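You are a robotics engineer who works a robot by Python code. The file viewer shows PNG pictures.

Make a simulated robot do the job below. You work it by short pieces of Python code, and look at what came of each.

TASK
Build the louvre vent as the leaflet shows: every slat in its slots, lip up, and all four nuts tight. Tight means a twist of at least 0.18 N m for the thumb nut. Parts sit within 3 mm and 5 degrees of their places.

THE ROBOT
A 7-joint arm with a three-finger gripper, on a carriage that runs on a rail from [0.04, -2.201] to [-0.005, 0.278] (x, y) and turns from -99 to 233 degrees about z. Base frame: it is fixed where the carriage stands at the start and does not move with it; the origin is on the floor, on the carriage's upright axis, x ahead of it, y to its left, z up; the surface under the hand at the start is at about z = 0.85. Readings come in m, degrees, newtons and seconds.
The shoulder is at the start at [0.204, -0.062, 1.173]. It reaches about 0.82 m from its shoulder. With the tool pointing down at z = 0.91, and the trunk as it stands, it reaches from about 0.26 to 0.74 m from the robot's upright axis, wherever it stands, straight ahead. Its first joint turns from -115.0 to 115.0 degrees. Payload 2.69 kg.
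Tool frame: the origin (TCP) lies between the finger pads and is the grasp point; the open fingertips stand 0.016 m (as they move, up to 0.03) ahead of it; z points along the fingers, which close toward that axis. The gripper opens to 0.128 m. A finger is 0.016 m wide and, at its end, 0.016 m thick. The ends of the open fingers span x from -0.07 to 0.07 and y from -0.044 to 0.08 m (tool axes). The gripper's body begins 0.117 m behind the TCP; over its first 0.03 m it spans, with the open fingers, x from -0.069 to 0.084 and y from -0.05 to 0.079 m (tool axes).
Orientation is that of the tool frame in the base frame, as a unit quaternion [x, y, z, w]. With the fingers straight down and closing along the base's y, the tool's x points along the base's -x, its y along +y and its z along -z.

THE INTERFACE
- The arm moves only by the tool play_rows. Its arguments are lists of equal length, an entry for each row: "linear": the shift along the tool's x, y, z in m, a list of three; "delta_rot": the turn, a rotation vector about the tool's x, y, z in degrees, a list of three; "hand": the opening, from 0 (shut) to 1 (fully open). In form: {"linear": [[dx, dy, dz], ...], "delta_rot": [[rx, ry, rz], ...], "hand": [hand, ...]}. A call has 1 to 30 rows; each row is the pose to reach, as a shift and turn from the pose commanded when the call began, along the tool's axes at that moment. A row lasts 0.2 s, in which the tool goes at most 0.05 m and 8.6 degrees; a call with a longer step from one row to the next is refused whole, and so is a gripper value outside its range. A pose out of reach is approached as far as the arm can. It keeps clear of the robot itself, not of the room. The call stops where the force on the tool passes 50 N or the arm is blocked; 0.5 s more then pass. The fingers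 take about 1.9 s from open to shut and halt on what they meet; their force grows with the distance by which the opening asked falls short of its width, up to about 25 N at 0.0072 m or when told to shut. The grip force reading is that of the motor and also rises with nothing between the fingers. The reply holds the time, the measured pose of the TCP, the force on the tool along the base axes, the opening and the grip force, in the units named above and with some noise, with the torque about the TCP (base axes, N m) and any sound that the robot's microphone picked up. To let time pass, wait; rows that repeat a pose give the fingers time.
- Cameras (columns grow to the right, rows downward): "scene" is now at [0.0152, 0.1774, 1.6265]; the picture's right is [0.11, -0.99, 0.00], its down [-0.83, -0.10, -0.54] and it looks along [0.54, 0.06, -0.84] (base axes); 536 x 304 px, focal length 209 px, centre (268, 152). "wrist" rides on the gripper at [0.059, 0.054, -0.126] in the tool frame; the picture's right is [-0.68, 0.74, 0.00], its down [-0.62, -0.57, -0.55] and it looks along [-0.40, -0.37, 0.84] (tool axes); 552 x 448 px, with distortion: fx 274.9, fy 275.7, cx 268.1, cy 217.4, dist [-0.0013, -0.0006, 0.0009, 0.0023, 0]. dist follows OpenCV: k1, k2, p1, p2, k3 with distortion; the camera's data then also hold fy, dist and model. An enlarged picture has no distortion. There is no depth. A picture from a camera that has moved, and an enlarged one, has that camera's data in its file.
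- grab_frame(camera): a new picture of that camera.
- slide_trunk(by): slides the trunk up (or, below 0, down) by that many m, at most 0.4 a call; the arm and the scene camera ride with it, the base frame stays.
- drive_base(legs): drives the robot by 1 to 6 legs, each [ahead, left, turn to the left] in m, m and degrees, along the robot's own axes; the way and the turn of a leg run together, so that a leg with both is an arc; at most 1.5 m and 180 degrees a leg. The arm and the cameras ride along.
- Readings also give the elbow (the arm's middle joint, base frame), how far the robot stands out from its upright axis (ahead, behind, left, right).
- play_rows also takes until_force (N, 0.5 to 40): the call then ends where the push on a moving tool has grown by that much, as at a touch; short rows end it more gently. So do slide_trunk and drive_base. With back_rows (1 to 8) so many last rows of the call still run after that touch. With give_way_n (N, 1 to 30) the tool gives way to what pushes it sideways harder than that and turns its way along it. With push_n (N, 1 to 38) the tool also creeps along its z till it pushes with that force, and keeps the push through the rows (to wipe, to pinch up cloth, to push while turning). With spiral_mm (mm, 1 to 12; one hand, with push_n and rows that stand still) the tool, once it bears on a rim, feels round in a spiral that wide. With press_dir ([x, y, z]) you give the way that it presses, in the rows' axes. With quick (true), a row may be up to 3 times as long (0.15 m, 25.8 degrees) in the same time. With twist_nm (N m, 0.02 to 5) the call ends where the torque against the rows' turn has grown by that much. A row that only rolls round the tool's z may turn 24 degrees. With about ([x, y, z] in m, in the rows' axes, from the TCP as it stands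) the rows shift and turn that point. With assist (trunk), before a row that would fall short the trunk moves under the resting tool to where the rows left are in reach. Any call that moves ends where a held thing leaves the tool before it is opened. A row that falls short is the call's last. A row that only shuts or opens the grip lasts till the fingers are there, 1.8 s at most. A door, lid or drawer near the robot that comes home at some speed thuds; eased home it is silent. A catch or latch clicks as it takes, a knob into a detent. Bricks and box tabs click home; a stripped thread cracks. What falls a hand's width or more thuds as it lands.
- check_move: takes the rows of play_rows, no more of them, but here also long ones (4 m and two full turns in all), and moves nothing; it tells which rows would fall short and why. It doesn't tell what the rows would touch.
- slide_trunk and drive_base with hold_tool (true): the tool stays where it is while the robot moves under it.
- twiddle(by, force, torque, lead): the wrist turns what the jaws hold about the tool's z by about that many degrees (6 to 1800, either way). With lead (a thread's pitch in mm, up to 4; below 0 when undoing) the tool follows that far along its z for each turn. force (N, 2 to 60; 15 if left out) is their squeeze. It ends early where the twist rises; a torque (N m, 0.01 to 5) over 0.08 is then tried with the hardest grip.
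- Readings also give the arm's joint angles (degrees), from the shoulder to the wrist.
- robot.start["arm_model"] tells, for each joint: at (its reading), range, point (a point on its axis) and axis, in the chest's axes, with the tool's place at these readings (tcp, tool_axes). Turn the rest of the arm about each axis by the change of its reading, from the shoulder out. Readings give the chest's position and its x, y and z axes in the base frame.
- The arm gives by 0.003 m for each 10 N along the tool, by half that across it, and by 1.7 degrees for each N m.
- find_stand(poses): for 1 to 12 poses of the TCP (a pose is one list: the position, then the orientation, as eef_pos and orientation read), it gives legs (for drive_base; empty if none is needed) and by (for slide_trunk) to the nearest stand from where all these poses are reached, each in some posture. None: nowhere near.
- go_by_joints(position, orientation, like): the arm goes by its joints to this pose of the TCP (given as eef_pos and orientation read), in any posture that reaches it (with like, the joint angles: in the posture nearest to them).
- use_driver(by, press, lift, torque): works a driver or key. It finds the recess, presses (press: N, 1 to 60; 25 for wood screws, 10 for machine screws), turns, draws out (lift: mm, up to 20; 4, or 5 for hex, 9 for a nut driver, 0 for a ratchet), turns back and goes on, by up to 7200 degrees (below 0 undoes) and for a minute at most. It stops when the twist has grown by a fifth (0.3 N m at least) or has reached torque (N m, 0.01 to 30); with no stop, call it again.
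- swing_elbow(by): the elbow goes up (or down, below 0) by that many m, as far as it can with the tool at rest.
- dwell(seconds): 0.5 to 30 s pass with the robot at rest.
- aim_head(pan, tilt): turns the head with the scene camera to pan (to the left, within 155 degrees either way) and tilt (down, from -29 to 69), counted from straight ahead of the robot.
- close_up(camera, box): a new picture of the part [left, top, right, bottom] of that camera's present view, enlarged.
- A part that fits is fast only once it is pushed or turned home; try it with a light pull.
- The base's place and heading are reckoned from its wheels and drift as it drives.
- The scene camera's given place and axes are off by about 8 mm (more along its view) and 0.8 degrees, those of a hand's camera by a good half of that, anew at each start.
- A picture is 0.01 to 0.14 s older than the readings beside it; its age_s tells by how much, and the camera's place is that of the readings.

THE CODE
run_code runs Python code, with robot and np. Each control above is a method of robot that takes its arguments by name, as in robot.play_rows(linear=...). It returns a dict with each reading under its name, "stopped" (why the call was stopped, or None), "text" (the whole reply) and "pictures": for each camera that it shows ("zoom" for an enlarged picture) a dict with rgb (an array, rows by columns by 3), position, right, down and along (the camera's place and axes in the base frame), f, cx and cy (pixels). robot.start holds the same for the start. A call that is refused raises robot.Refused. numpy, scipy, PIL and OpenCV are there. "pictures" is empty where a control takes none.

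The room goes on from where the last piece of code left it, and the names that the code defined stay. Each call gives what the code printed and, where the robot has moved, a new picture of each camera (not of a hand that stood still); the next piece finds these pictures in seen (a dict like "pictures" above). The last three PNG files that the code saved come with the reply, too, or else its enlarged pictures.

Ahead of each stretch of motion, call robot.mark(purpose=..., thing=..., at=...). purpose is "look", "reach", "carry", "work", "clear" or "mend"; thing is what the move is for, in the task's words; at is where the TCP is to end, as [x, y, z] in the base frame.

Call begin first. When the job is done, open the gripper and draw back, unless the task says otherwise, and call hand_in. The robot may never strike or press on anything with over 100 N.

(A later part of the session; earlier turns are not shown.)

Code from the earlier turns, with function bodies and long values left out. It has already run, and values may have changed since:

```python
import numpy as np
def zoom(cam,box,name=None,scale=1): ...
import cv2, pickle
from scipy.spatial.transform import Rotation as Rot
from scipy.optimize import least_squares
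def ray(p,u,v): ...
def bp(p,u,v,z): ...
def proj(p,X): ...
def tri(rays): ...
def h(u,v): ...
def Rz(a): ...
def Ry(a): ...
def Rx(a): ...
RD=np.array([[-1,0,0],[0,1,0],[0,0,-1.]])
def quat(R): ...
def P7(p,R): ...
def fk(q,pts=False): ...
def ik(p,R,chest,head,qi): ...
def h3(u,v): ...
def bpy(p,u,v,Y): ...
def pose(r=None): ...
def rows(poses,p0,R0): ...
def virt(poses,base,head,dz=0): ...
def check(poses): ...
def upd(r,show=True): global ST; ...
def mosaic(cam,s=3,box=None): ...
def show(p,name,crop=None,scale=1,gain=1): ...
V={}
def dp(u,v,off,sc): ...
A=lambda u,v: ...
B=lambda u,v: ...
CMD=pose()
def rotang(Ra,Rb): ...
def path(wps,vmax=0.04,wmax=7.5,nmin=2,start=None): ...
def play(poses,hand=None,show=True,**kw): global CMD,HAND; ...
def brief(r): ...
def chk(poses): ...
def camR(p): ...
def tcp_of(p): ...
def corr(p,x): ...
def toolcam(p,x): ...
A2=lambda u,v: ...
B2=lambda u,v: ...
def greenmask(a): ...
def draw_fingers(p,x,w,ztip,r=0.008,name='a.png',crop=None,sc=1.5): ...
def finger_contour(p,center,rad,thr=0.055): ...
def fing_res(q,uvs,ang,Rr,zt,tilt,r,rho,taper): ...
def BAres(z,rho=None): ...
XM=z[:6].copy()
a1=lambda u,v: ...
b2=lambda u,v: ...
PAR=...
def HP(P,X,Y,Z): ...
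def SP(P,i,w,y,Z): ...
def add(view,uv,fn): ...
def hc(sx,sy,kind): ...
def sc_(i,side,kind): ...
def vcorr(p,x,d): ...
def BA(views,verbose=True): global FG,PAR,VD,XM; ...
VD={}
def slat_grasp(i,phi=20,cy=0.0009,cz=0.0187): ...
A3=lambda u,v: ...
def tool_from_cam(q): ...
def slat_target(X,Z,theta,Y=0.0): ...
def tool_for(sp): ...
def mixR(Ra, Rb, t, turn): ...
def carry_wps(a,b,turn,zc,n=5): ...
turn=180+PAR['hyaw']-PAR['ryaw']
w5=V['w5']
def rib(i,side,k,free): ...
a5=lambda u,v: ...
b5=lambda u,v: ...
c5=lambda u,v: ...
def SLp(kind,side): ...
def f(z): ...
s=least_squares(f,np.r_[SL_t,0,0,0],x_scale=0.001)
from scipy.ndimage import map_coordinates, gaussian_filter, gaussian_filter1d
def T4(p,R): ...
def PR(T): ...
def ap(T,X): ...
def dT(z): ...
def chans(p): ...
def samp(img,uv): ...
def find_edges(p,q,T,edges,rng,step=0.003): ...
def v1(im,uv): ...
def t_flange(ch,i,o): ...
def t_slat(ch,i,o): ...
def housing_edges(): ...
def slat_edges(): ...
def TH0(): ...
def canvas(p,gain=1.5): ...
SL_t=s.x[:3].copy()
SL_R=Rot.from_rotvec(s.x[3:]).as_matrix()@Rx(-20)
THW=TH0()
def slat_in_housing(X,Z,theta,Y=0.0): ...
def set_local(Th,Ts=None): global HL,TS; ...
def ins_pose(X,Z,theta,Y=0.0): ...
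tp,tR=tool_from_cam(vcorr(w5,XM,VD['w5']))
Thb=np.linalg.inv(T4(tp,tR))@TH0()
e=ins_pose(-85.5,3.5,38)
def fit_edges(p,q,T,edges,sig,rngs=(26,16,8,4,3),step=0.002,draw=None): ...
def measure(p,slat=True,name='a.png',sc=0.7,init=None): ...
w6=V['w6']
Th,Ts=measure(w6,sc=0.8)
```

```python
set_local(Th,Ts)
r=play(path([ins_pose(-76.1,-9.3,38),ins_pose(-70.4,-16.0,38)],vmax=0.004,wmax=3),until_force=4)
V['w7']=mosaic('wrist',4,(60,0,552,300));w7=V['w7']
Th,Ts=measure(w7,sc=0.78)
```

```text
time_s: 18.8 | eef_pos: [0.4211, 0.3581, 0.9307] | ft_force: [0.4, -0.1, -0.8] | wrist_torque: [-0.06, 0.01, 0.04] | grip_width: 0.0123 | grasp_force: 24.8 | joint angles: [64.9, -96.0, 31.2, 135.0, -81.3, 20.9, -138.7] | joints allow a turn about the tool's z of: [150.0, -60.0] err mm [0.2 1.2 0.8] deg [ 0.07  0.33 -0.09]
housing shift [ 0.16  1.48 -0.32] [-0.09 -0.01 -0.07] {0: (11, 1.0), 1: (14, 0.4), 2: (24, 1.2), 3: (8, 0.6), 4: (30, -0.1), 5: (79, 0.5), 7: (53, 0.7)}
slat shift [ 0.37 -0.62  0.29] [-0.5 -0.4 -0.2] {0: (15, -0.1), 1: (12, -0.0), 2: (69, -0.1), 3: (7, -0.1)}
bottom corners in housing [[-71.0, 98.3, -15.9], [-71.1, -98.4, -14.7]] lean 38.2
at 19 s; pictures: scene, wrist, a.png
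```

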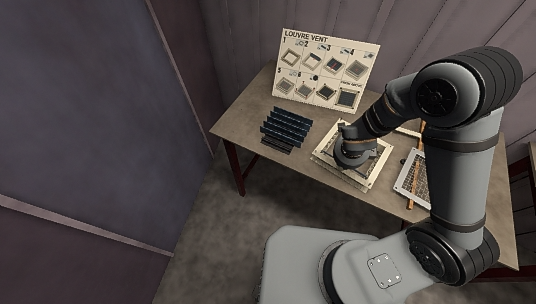

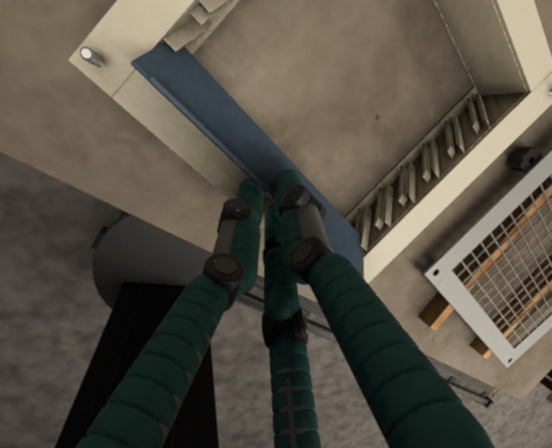

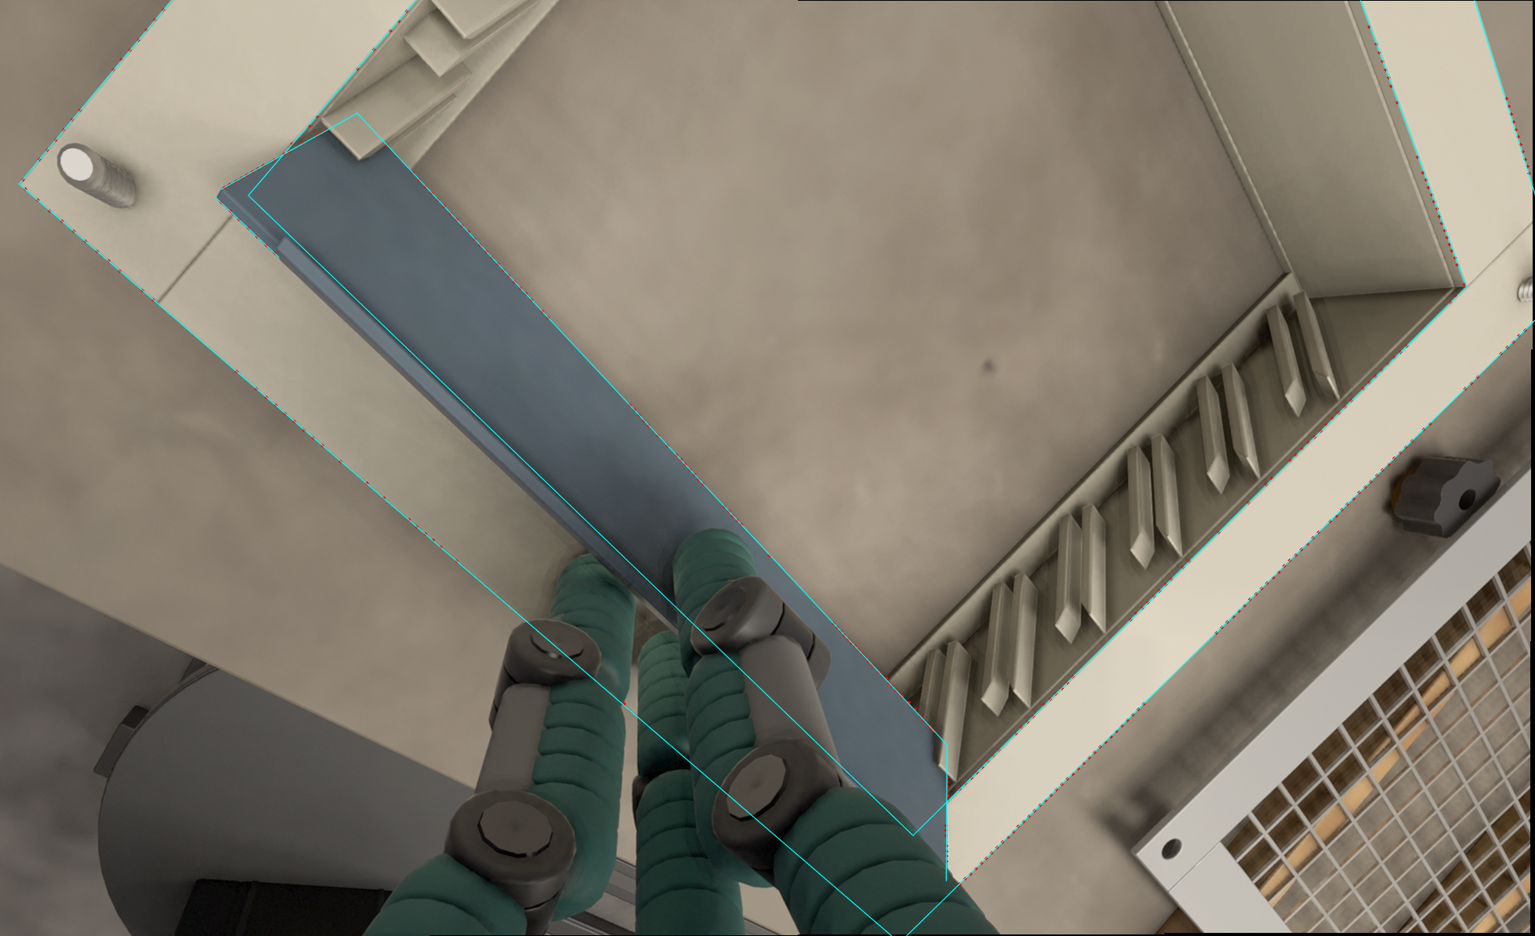

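```python
set_local(Th,Ts)
robot.mark(purpose='clear',thing='first slat',at=(CMD[0]-CMD[1][:,2]*0.02).tolist())
r=play([CMD],hand=0.2)
p=mosaic('wrist',3,(60,0,420,290));show(p,'a.png',None,1.2,1.5)
```

```text
time_s: 19.4 | eef_pos: [0.4212, 0.3581, 0.9307] | ft_force: [-0.2, -0.3, 0.4] | mean force: [-0.25, -0.19, -0.46] | wrist_torque: [-0.02, 0.0, -0.01] | grip_width: 0.0253 | grasp_force: 0.1 | joint angles: [65.0, -96.1, 31.3, 134.9, -81.4, 20.9, -138.6] | joints allow a turn about the tool's z of: [150.0, -60.0] err mm [0.3 1.2 0.8] deg [ 0.05  0.17 -0.09]
at 19 s; pictures: scene, wrist, a.png
```

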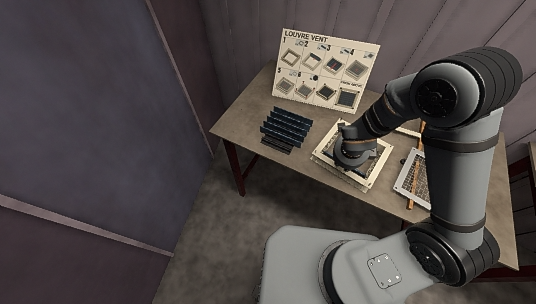

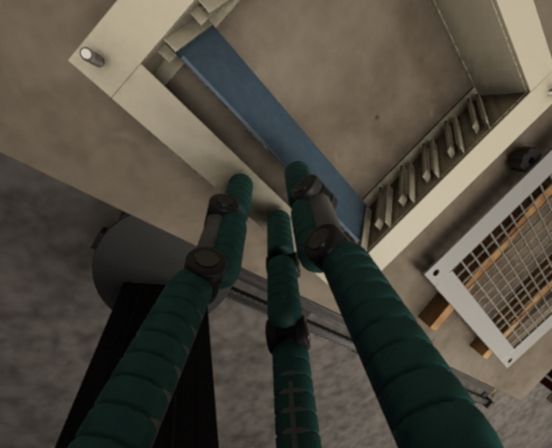

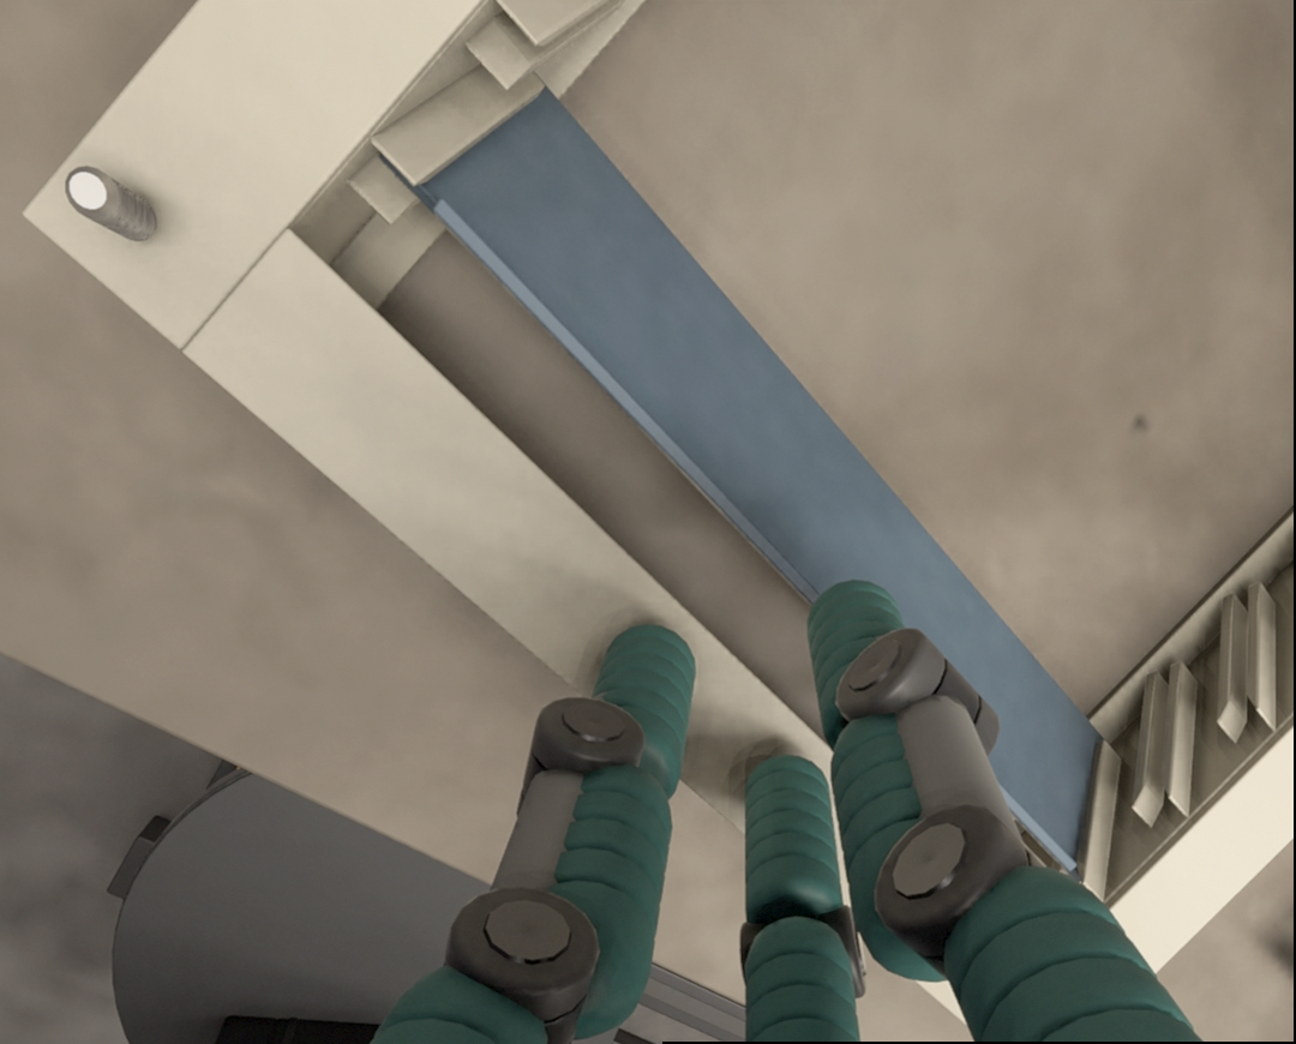

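```python
def seat(p,Th,i,name='a.png',sc=1.0,im=None):
    q=toolcam(p,XM);im=canvas(p) if im is None else im
    Tn=Th@slat_in_housing(-0.0858+0.0425+i*PAR['pitch']-0.0005,-0.0425,45)
    xl=PAR['sl']/2-PAR['lipin']
    E=[((xl,PAR['st'],0.0431),(-xl,PAR['st'],0.0431),(0,0,-1),'blue',t_slat)]
    T,z,info=fit_edges(p,q,Tn,E,[1e-5,.0003,.01,1e-5,.02,.002],draw=im)
    for a_,b_ in [(SLp('l1',1),SLp('l1',-1)),(SLp('l2',1),SLp('l2',-1))]:
        cv2.polylines(im,[(proj(q,ap(T,[a_,b_]))*16).astype(np.int32)],False,(255,255,0),1,cv2.LINE_AA,4)
    print('slat',i,'depth vs home mm',(z[2]*1000).round(2),'roll',np.degrees(z[4]).round(2),info)
    if name: show(im,name,None,sc)
    return im
Th2,_=measure(p,slat=False,name=None)
seat(p,Th2,0,sc=1.3);
```

```text
housing shift [ 0.34  1.48 -0.17] [0.04 0.07 0.03] {1: (11, 0.0), 3: (18, 0.2), 4: (45, 0.4), 5: (11, 0.5), 6: (55, 0.1), 7: (18, 0.5)}
slat 0 depth vs home mm -0.85 roll -0.04 {0: (84, -0.0)}
at 19 s; pictures: a.png
```

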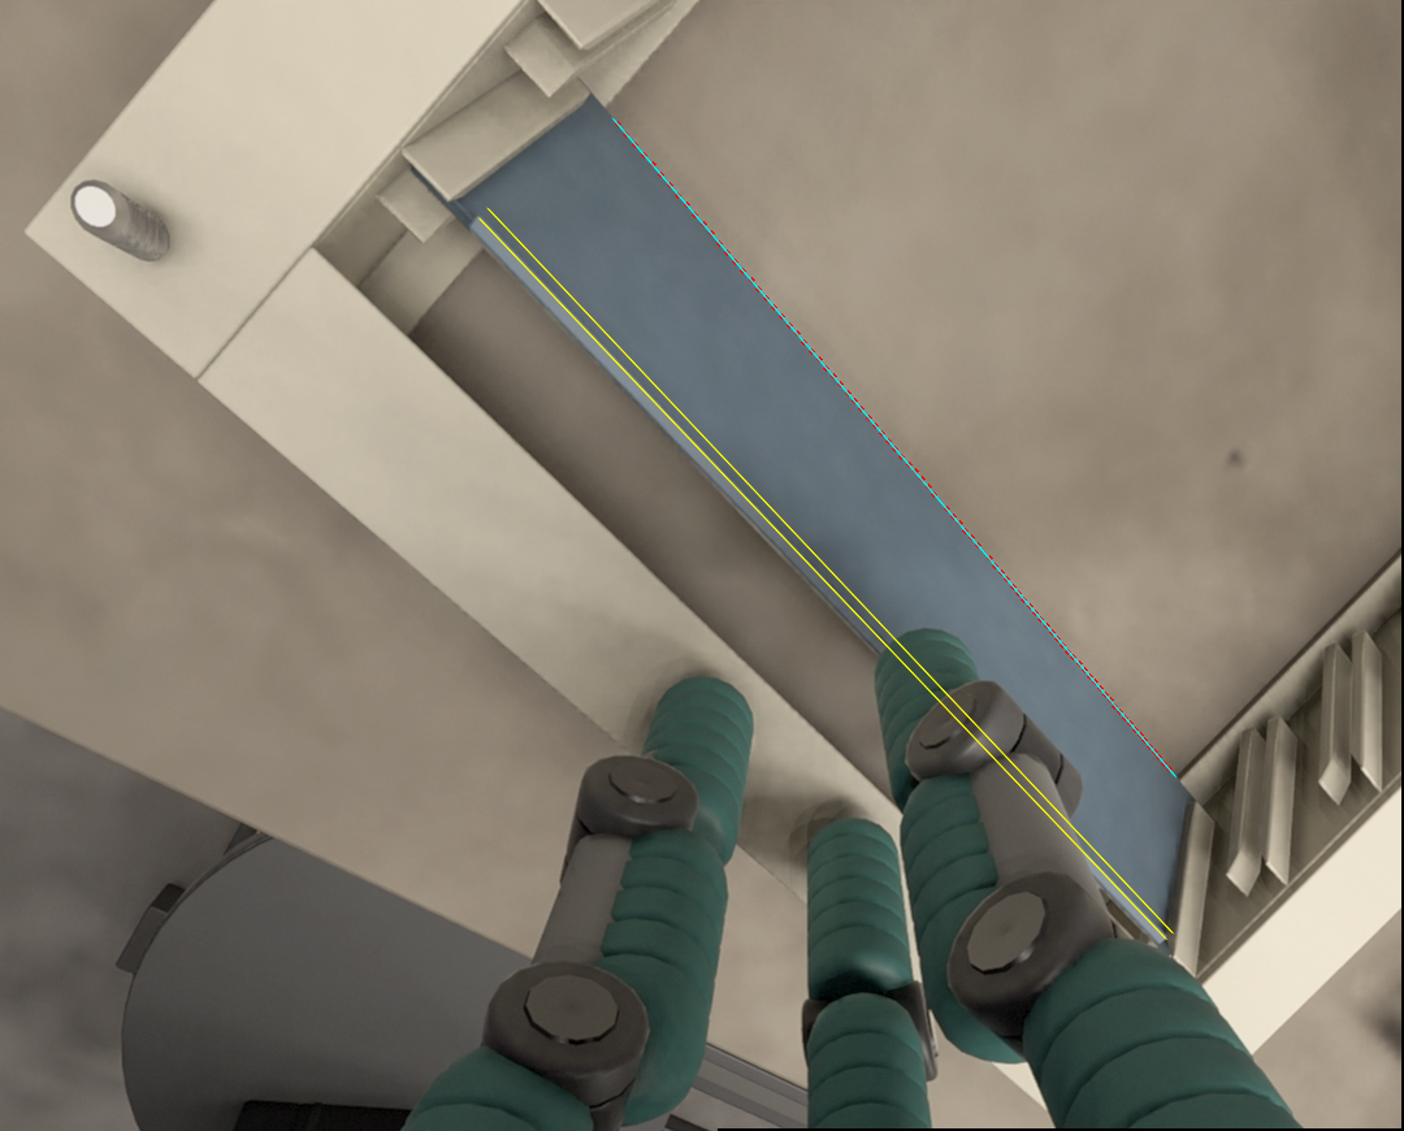

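```python
def goto_slat(i,label):
    g=slat_grasp(i,cy=0.0015)
    up=(CMD[0]-CMD[1][:,2]*0.03,CMD[1])
    pre=(g[0]-g[1][:,2]*0.045,g[1])
    wps=[up]+carry_wps(up,pre,-turn,0.972)+[pre]
    c=chk(wps+[g]);print(c)
    if c!='every row is in reach': return False
    robot.mark(purpose='reach',thing=label,at=g[0].tolist())
    pp=path(wps+[g],vmax=0.022,wmax=8);print(len(pp))
    r=play(pp,hand=0.2)
    p=mosaic('wrist',3,(100,10,400,300));im=canvas(p,1.8)
    T,z,info=fit_edges(p,toolcam(p,XM),T4((0.0009,0.0018,0.019),Rx(-20)),slat_edges(),[.003,.002,.002,.01,.005,.005],step=0.0015,rngs=(16,8,4,3),draw=im)
    print('slat in tool',(T[:3,3]*1000).round(1),np.degrees(z[3:]).round(2),info);show(im,'a.png',None,1.2)
    return True
goto_slat(1,'second slat')
```

```text
every row is in reach
27
time_s: 25.2 | eef_pos: [0.4476, 0.6383, 0.9165] | ft_force: [0.4, 0.5, -0.8] | wrist_torque: [-0.03, 0.02, 0.0] | grip_width: 0.0253 | grasp_force: 0.0 | joint angles: [39.0, -87.2, 52.8, 80.6, -41.1, 49.9, -14.1] | joints allow a turn about the tool's z of: [220.0, -180.0] err mm [-0.   1.2  0.4] deg [-0.1   0.21  0.05]
slat in tool [ 2.7  1.  21.3] [-1.06 -0.25  0.04] {0: (18, -0.0), 1: (6, -0.1), 2: (20, 0.4), 3: (5, 0.2)}
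at 25 s; pictures: scene, wrist, a.png
```

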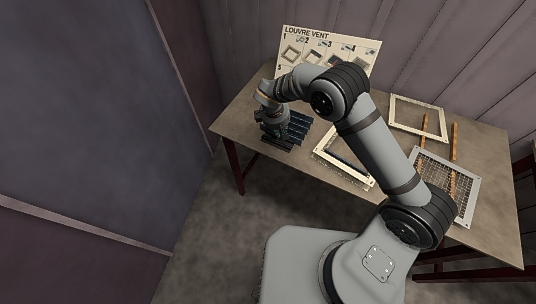

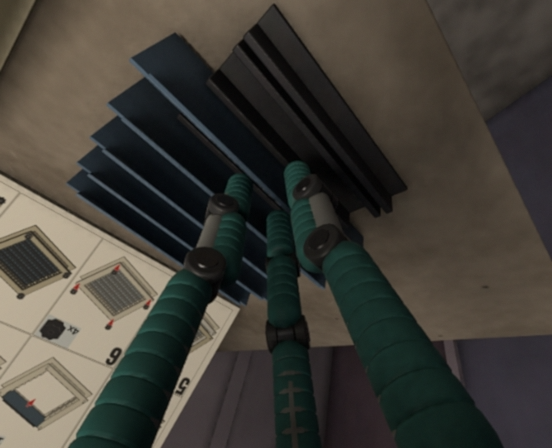

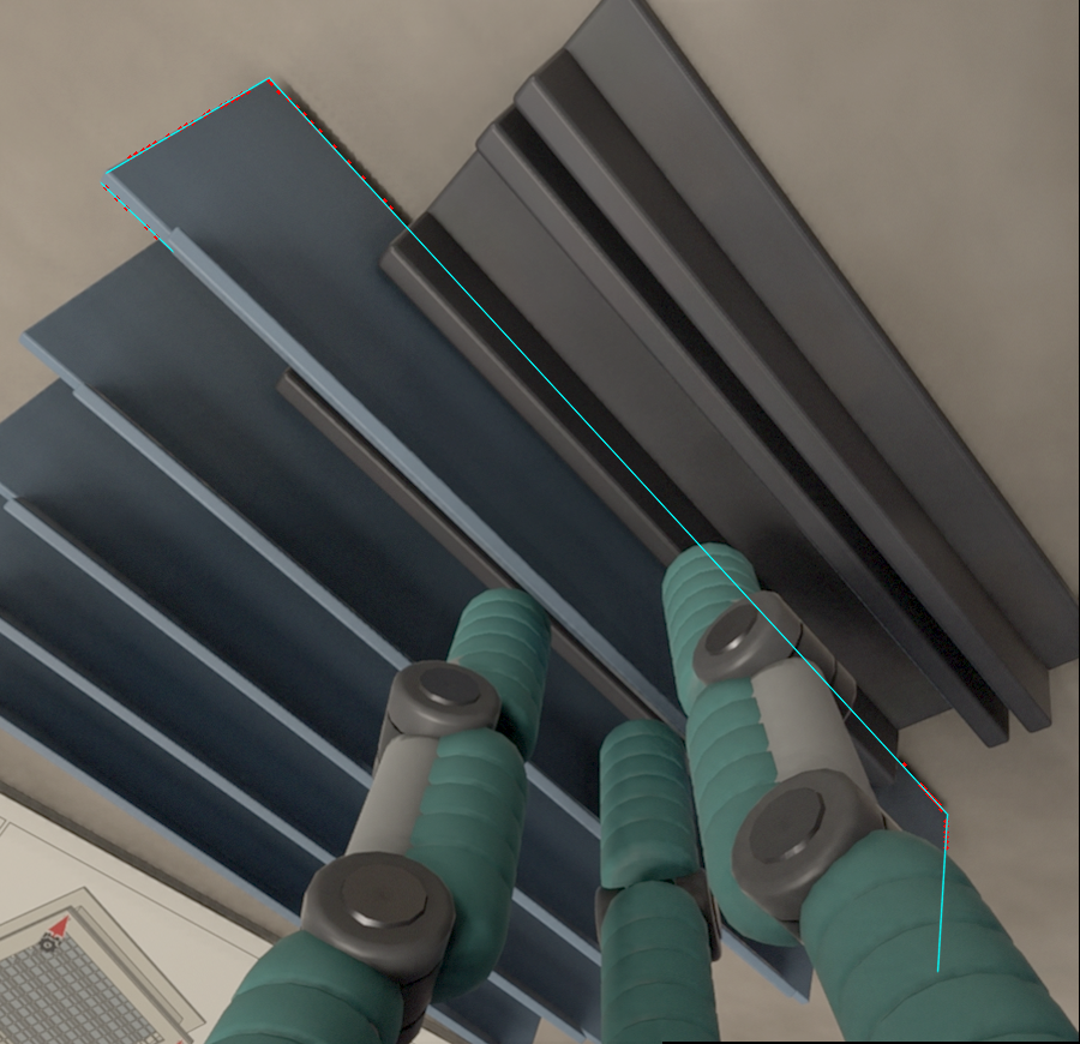

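```python
HL0=HL.copy();TS0=TS.copy();print(HL0[:3,3],TH0()[:3,3],Rot.from_matrix(HL0[:3,:3]).as_rotvec(degrees=True))
def carry_slat(j,label):
    global HL,TS
    r=play([CMD],hand=0.0)
    if not 0.010<r['grip_width']<0.015: print('odd grip');return
    X=j*PAR['pitch']*1000;TS=TS0.copy()
    e=ins_pose(X-90.5,10,38);hv=ins_pose(X-102,28,38)
    l1=(CMD[0]+[0,0,0.025],CMD[1]);lift=(CMD[0]+[0,0,0.06],CMD[1])
    wps=[l1,lift]+carry_wps(lift,hv,turn,0.985)+[hv,e]
    c=chk(wps+[ins_pose(X-69.3,-17.1,39)]);print(c)
    if c!='every row is in reach': return
    robot.mark(purpose='carry',thing=label,at=ins_pose(X-69.3,-17.1,39)[0].tolist())
    pp=path(wps,vmax=0.02,wmax=8);print(len(pp))
    r=play(pp)
    return look_slat()
def look_slat():
    global Th,Ts,pl
    pl=mosaic('wrist',4,(0,0,552,330))
    Th,Ts=measure(pl,sc=0.68);return Th,Ts
carry_slat(1,'second slat');
```

```text
[0.5261 0.3401 0.8945] [0.5241 0.3415 0.8949] [-0.1084 -0.1571 -9.6354]
time_s: 26.2 | eef_pos: [0.4477, 0.638, 0.9162] | ft_force: [-0.7, -0.5, 0.1] | mean force: [-0.05, -0.1, 0.35] | wrist_torque: [0.01, 0.03, -0.03] | grip_width: 0.0125 | grasp_force: 24.8 | joint angles: [39.1, -87.2, 52.8, 80.6, -41.0, 49.9, -14.1] | joints allow a turn about the tool's z of: [220.0, -170.0] err mm [0.1 0.9 0.1] deg [-0.1   0.21  0.05]
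every row is in reach
28
time_s: 32.2 | eef_pos: [0.4284, 0.3549, 0.9558] | ft_force: [-0.1, -0.4, -1.2] | wrist_torque: [-0.02, 0.03, 0.02] | grip_width: 0.0125 | grasp_force: 24.6 | joint angles: [54.1, -83.6, 19.3, 140.6, -66.1, 23.2, -157.6] | joints allow a turn about the tool's z of: [200.0, -20.0] err mm [ 0.1 -0.5  0.4] deg [-0.19 -0.02  0.05]
housing shift [-0.58  2.24 -0.45] [-0.03  0.05  0.02] {0: (35, 0.3), 1: (17, 0.2), 2: (5, 0.9), 3: (6, 0.5), 4: (44, -0.3), 5: (88, 0.5), 6: (26, -0.2), 7: (47, 0.4)}
slat shift [ 1.23 -0.58  1.01] [-1.17 -0.06 -0.06] {0: (20, -0.0), 1: (15, -0.3), 2: (18, 0.6), 3: (6, 0.2)}
bottom corners in housing [[-62.5, 98.5, 9.8], [-62.4, -98.1, 9.3]] lean 39.1
at 32 s; pictures: scene, wrist, a.png
```

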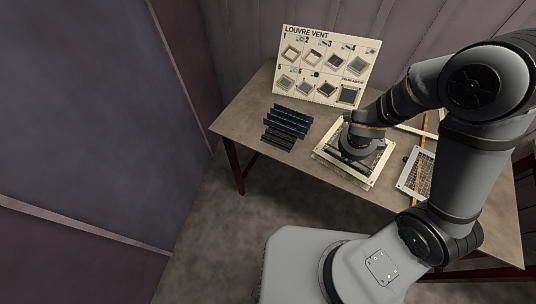

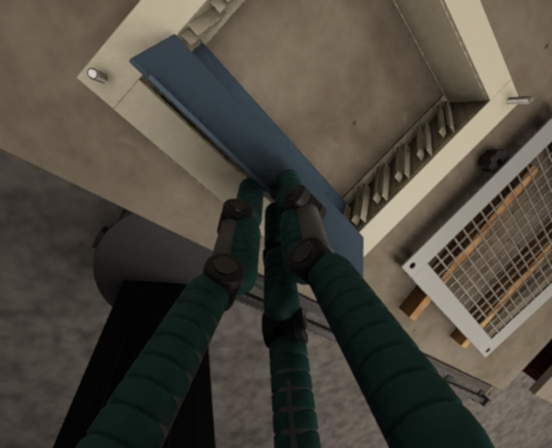

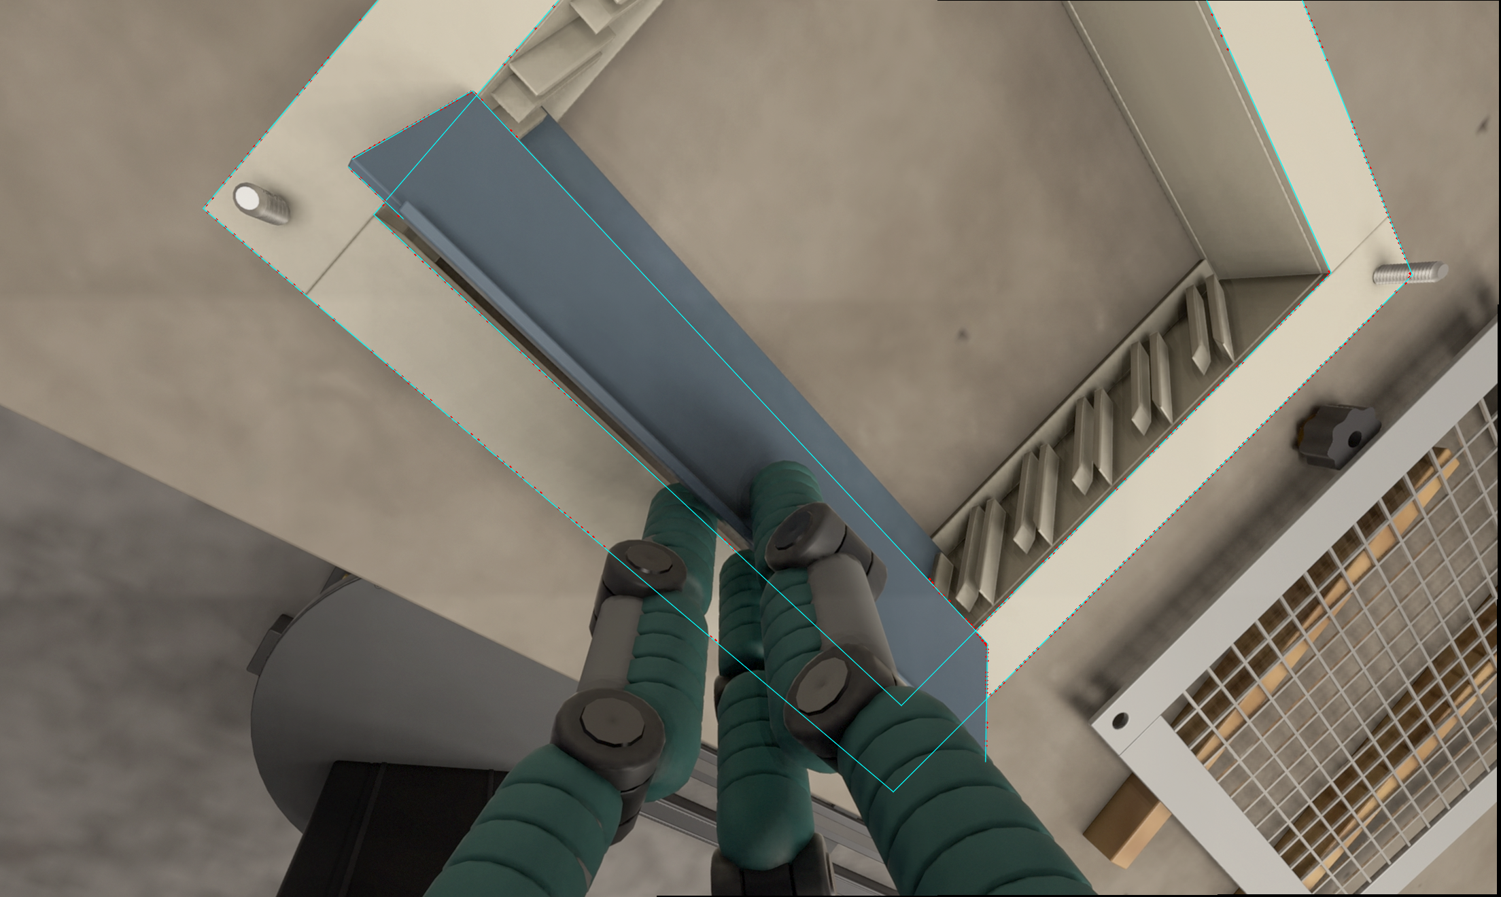

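```python
def insert(j):
    set_local(Th,Ts);X=j*PAR['pitch']*1000
    r=play(path([ins_pose(X-85.5,3.5,38.5),ins_pose(X-76.1,-9.3,39),ins_pose(X-69.3,-17.1,39)],vmax=0.0045,wmax=3),until_force=4)
    p=mosaic('wrist',3,(100,0,420,290));show(p,'a.png',None,1.2,1.5)
    return r
r=insert(1)
```

```text
time_s: 34.4 | eef_pos: [0.4413, 0.3548, 0.9402] | ft_force: [0.7, 0.1, 0.1] | wrist_torque: [-0.06, -0.02, 0.07] | grip_width: 0.0125 | grasp_force: 24.6 | joint angles: [58.5, -85.4, 24.6, 137.0, -72.0, 20.8, -152.9] | joints allow a turn about the tool's z of: [190.0, -40.0] | stopped in row 8: the force on the tool changed by as much as was asked; the commanded pose now lies on the row's line, as far along as the tool got err mm [-6.7  2.7 11.5] deg [ 0.35 -0.22  0.13]
at 34 s; pictures: scene, wrist, a.png
```

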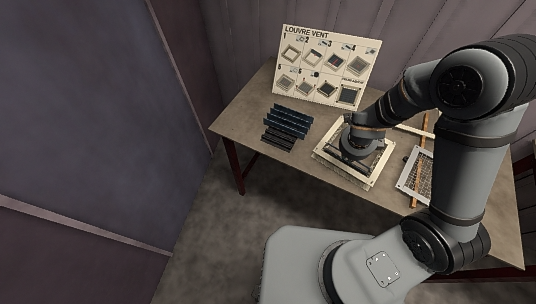

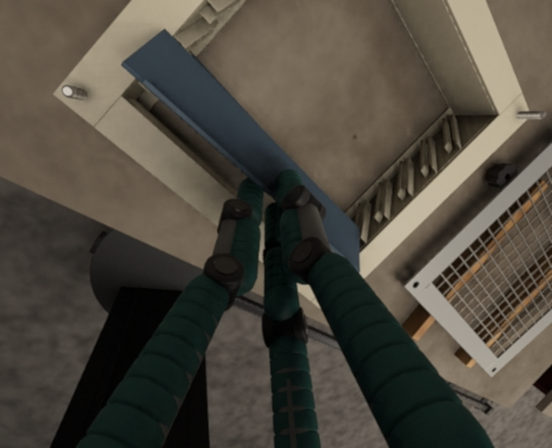

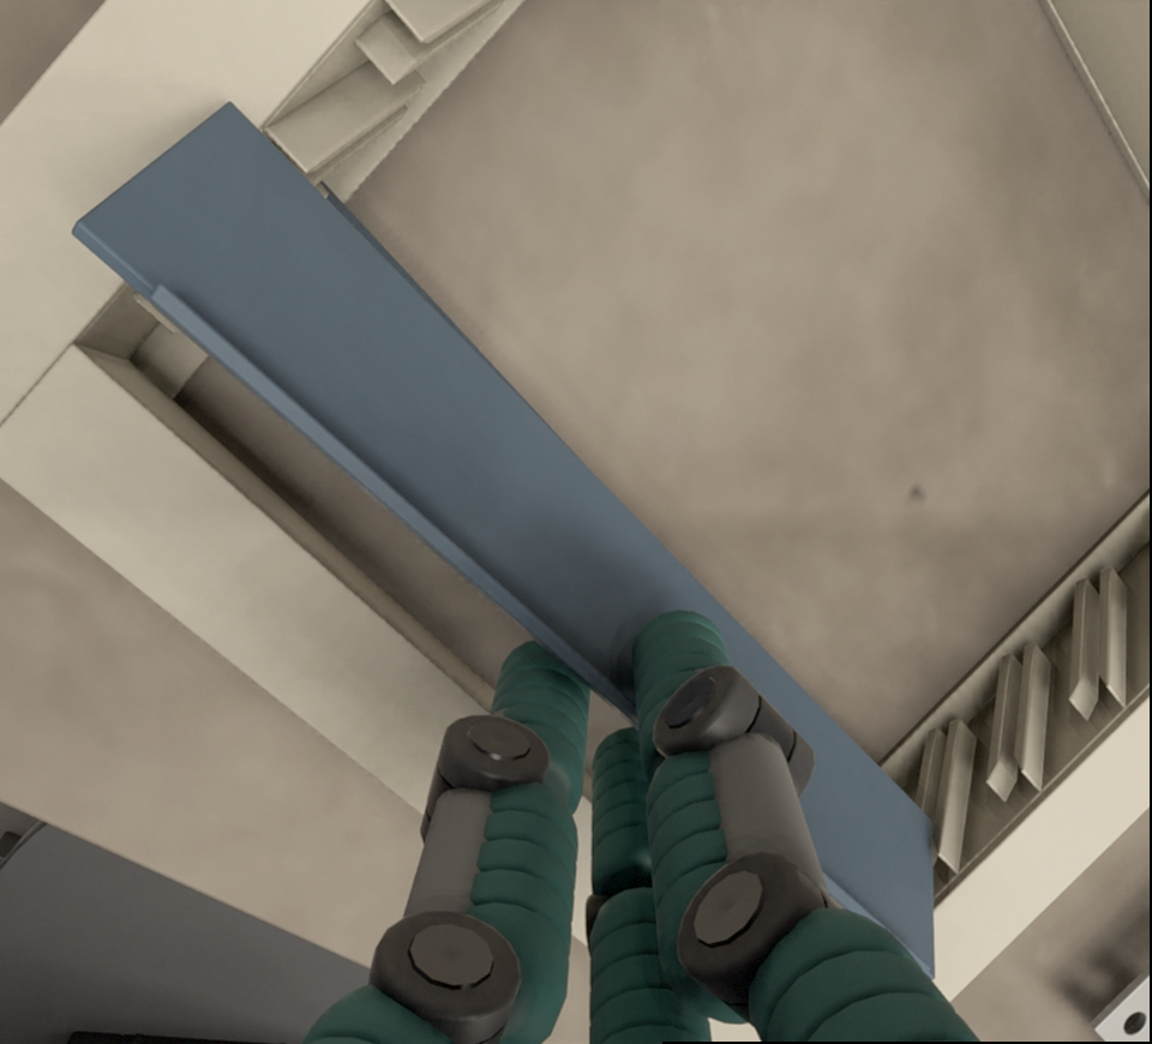

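```python
pl=mosaic('wrist',4,(0,0,552,330))
SL_keep=(SL_t.copy(),SL_R.copy())
Rr=Ts[:3,:3]@Ry(4.5);SL_t=Ts[:3,3].copy();SL_R=Rr
print(proj(toolcam(pl,XM),[SL_t+SL_R@SLp('bn',1),SL_t+SL_R@SLp('tf',1)])/4)
Th,Ts=measure(pl,sc=0.68)
print(Ts[:3,3],Rot.from_matrix(Ts[:3,:3]@Rx(20)).as_rotvec(degrees=True))
```

```text
[[162.0171  32.1276]
 [118.5651  67.665 ]]
housing shift [ 0.34  1.81 -0.78] [-0.06  0.07 -0.05] {0: (40, 0.7), 1: (18, 0.3), 2: (46, 1.1), 3: (10, 0.4), 4: (60, -0.5), 5: (81, 0.6), 6: (24, -0.0), 7: (34, 0.4)}
slat shift [ 0.08 -0.21  0.05] [-0.86  0.24  1.37] {0: (26, 0.0), 1: (17, -0.0), 2: (65, -0.0), 3: (6, -0.0)}
bottom corners in housing [[-52.7, 103.5, 2.6], [-45.0, -92.2, -15.0]] lean 39.9
[0.0022 0.0016 0.0201] [ 0.0768  5.008  -0.3073]
at 34 s; pictures: a.png
```

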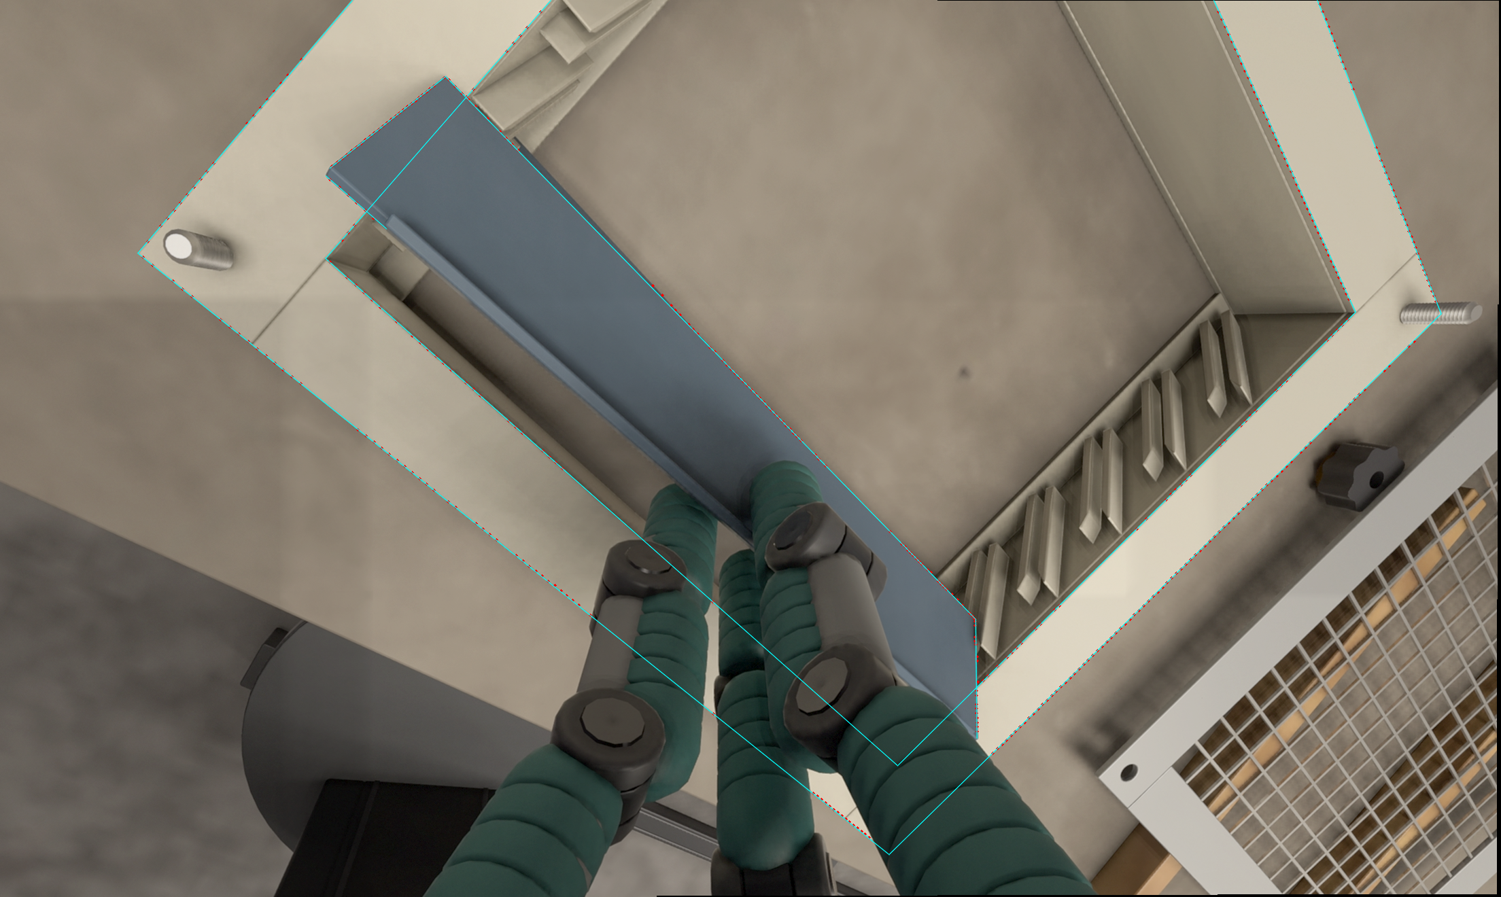

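```python
set_local(Th,Ts);SL_t=Ts[:3,3].copy();SL_R=Ts[:3,:3].copy()
X=PAR['pitch']*1000
robot.mark(purpose='mend',thing='second slat',at=ins_pose(X-85.5,3,39)[0].tolist())
r=play(path([ins_pose(X-85.5,3.0,39)],vmax=0.004,wmax=1.5))
look_slat();
```

```text
time_s: 35.9 | eef_pos: [0.433, 0.3555, 0.9481] | ft_force: [-0.8, 0.2, -1.3] | wrist_torque: [0.0, 0.01, 0.0] | grip_width: 0.0125 | grasp_force: 25.1 | joint angles: [45.7, -75.3, 21.4, 139.1, -59.5, 28.0, -165.4] | joints allow a turn about the tool's z of: [290.0, -10.0] err mm [ 0.7 -1.2 -2.2] deg [-0.21  0.45 -0.33]
housing shift [-0.1   0.81 -2.18] [-0.21  0.05 -0.1 ] {0: (10, 0.2), 1: (16, 0.3), 2: (12, 0.3), 3: (6, 0.5), 4: (43, -0.6), 5: (69, 0.6), 6: (15, -0.1), 7: (34, 0.3)}
slat shift [-0.14  0.11  0.02] [0.3  0.31 0.17] {0: (15, -0.0), 1: (15, -0.4), 2: (20, 0.4), 3: (6, 0.7)}
bottom corners in housing [[-58.4, 97.2, 2.0], [-59.5, -99.5, 1.8]] lean 38.4
at 36 s; pictures: scene, wrist, a.png
```

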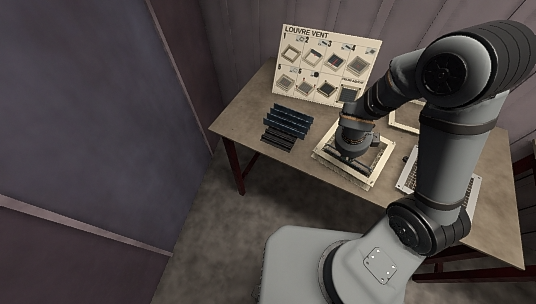

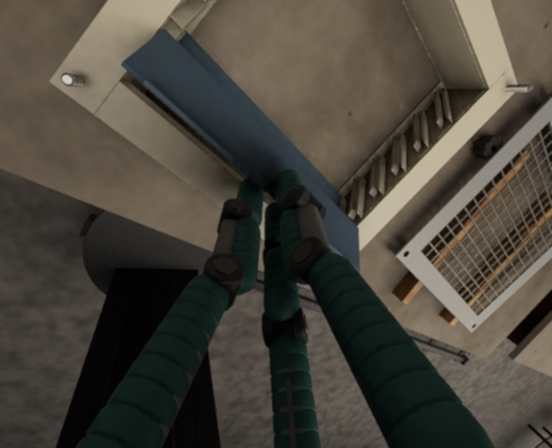

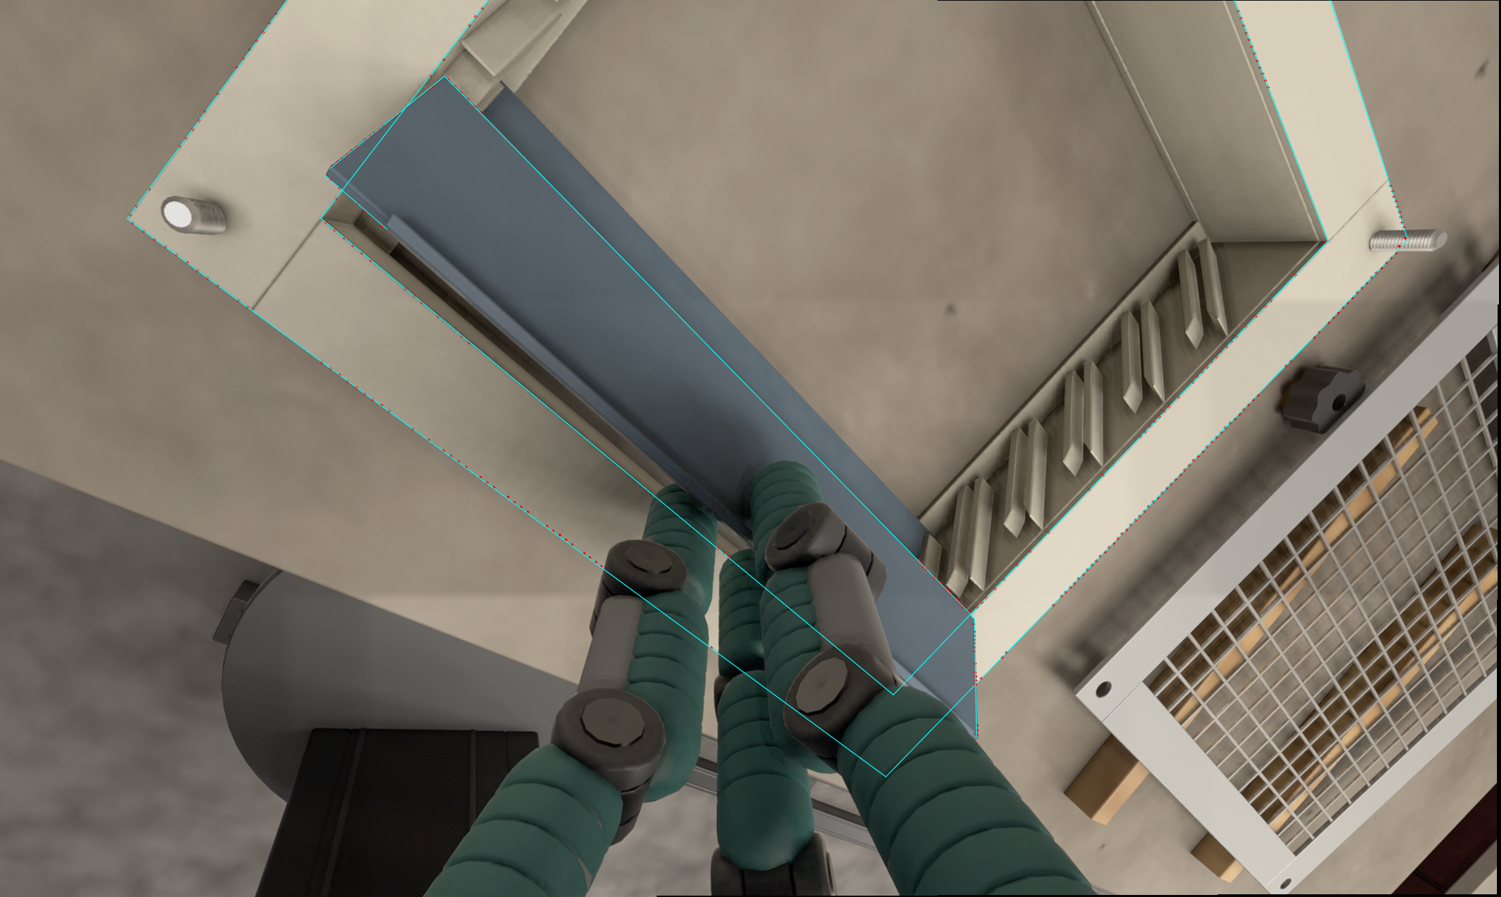

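```python
set_local(Th,Ts)
robot.mark(purpose='carry',thing='second slat',at=ins_pose(X-69.3,-17.1,39)[0].tolist())
r=play(path([ins_pose(X-83.8,1.8,39,-0.7)],vmax=0.002,wmax=1))
look_slat();
```

```text
time_s: 36.7 | eef_pos: [0.4331, 0.3547, 0.9468] | ft_force: [-0.2, -0.6, -1.1] | wrist_torque: [-0.01, 0.06, -0.01] | grip_width: 0.0125 | grasp_force: 24.2 | joint angles: [46.6, -76.9, 21.8, 139.1, -61.7, 28.2, -163.2] | joints allow a turn about the tool's z of: [280.0, -20.0] err mm [-0.7 -2.  -3. ] deg [-0.46  0.38 -0.18]
housing shift [ 0.25  1.93 -1.43] [-0.25  0.04  0.  ] {0: (18, 0.5), 1: (17, 0.2), 2: (16, 0.6), 3: (7, 0.8), 4: (46, -0.1), 5: (73, 0.5), 6: (15, -0.0), 7: (45, 0.4)}
slat shift [-0.17  0.19 -0.11] [0.37 0.3  0.19] {0: (14, -0.1), 1: (21, -0.2), 2: (22, 0.3), 3: (3, 0.4)}
bottom corners in housing [[-57.9, 97.1, 2.0], [-57.4, -99.6, 2.1]] lean 39.0
at 37 s; pictures: scene, wrist, a.png
```

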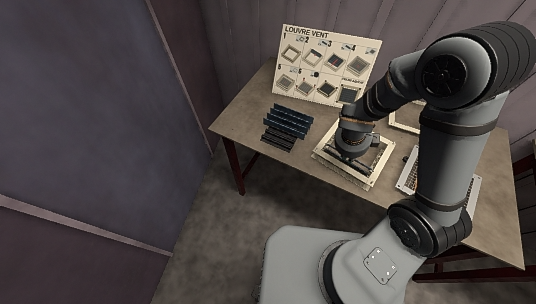

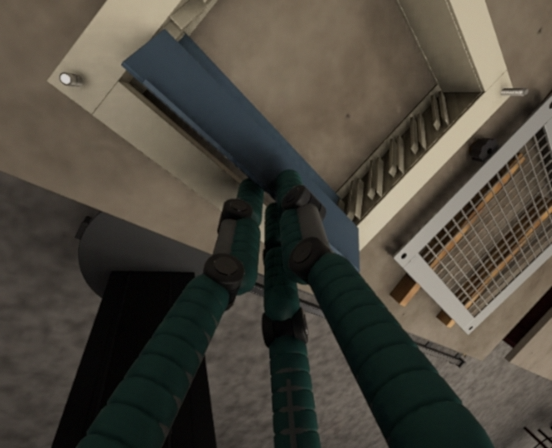

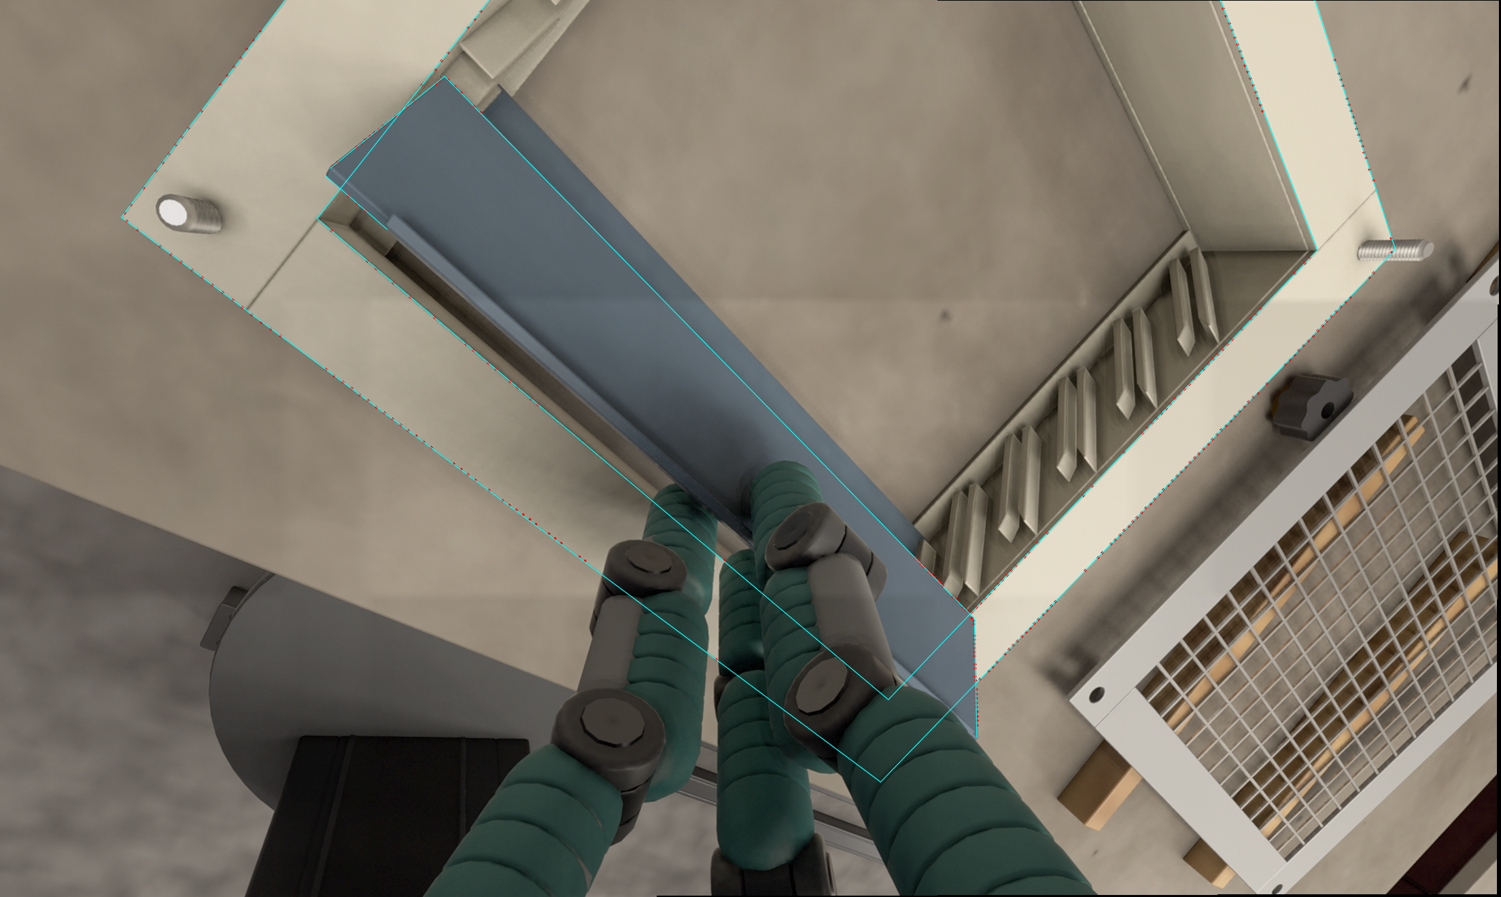

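```python
set_local(Th,Ts)
r=play(path([ins_pose(X-83.7,1.2,39,0.1)],vmax=0.002,wmax=1))
look_slat();
```

```text
time_s: 37.1 | eef_pos: [0.4334, 0.356, 0.9463] | ft_force: [0.4, -0.1, -1.0] | wrist_torque: [-0.01, 0.01, -0.03] | grip_width: 0.0125 | grasp_force: 25.3 | joint angles: [46.5, -76.9, 22.2, 138.8, -61.9, 28.2, -162.9] | joints allow a turn about the tool's z of: [280.0, -20.0] err mm [-1.4 -2.  -2.6] deg [-0.48  0.41 -0.02]
housing shift [ 0.05  1.04 -1.13] [-0.02  0.05 -0.07] {0: (11, -0.0), 1: (15, 0.1), 2: (2, 1.7), 3: (8, 0.2), 4: (43, -0.4), 5: (71, 0.6), 6: (12, -0.3), 7: (54, 0.5)}
slat shift [-0.06 -0.    0.07] [0.26 0.15 0.11] {0: (19, -0.0), 1: (16, -0.3), 2: (18, 0.3), 3: (6, 0.4)}
bottom corners in housing [[-57.5, 98.8, -0.4], [-57.1, -97.9, 1.0]] lean 39.1
at 37 s; pictures: scene, wrist, a.png
```

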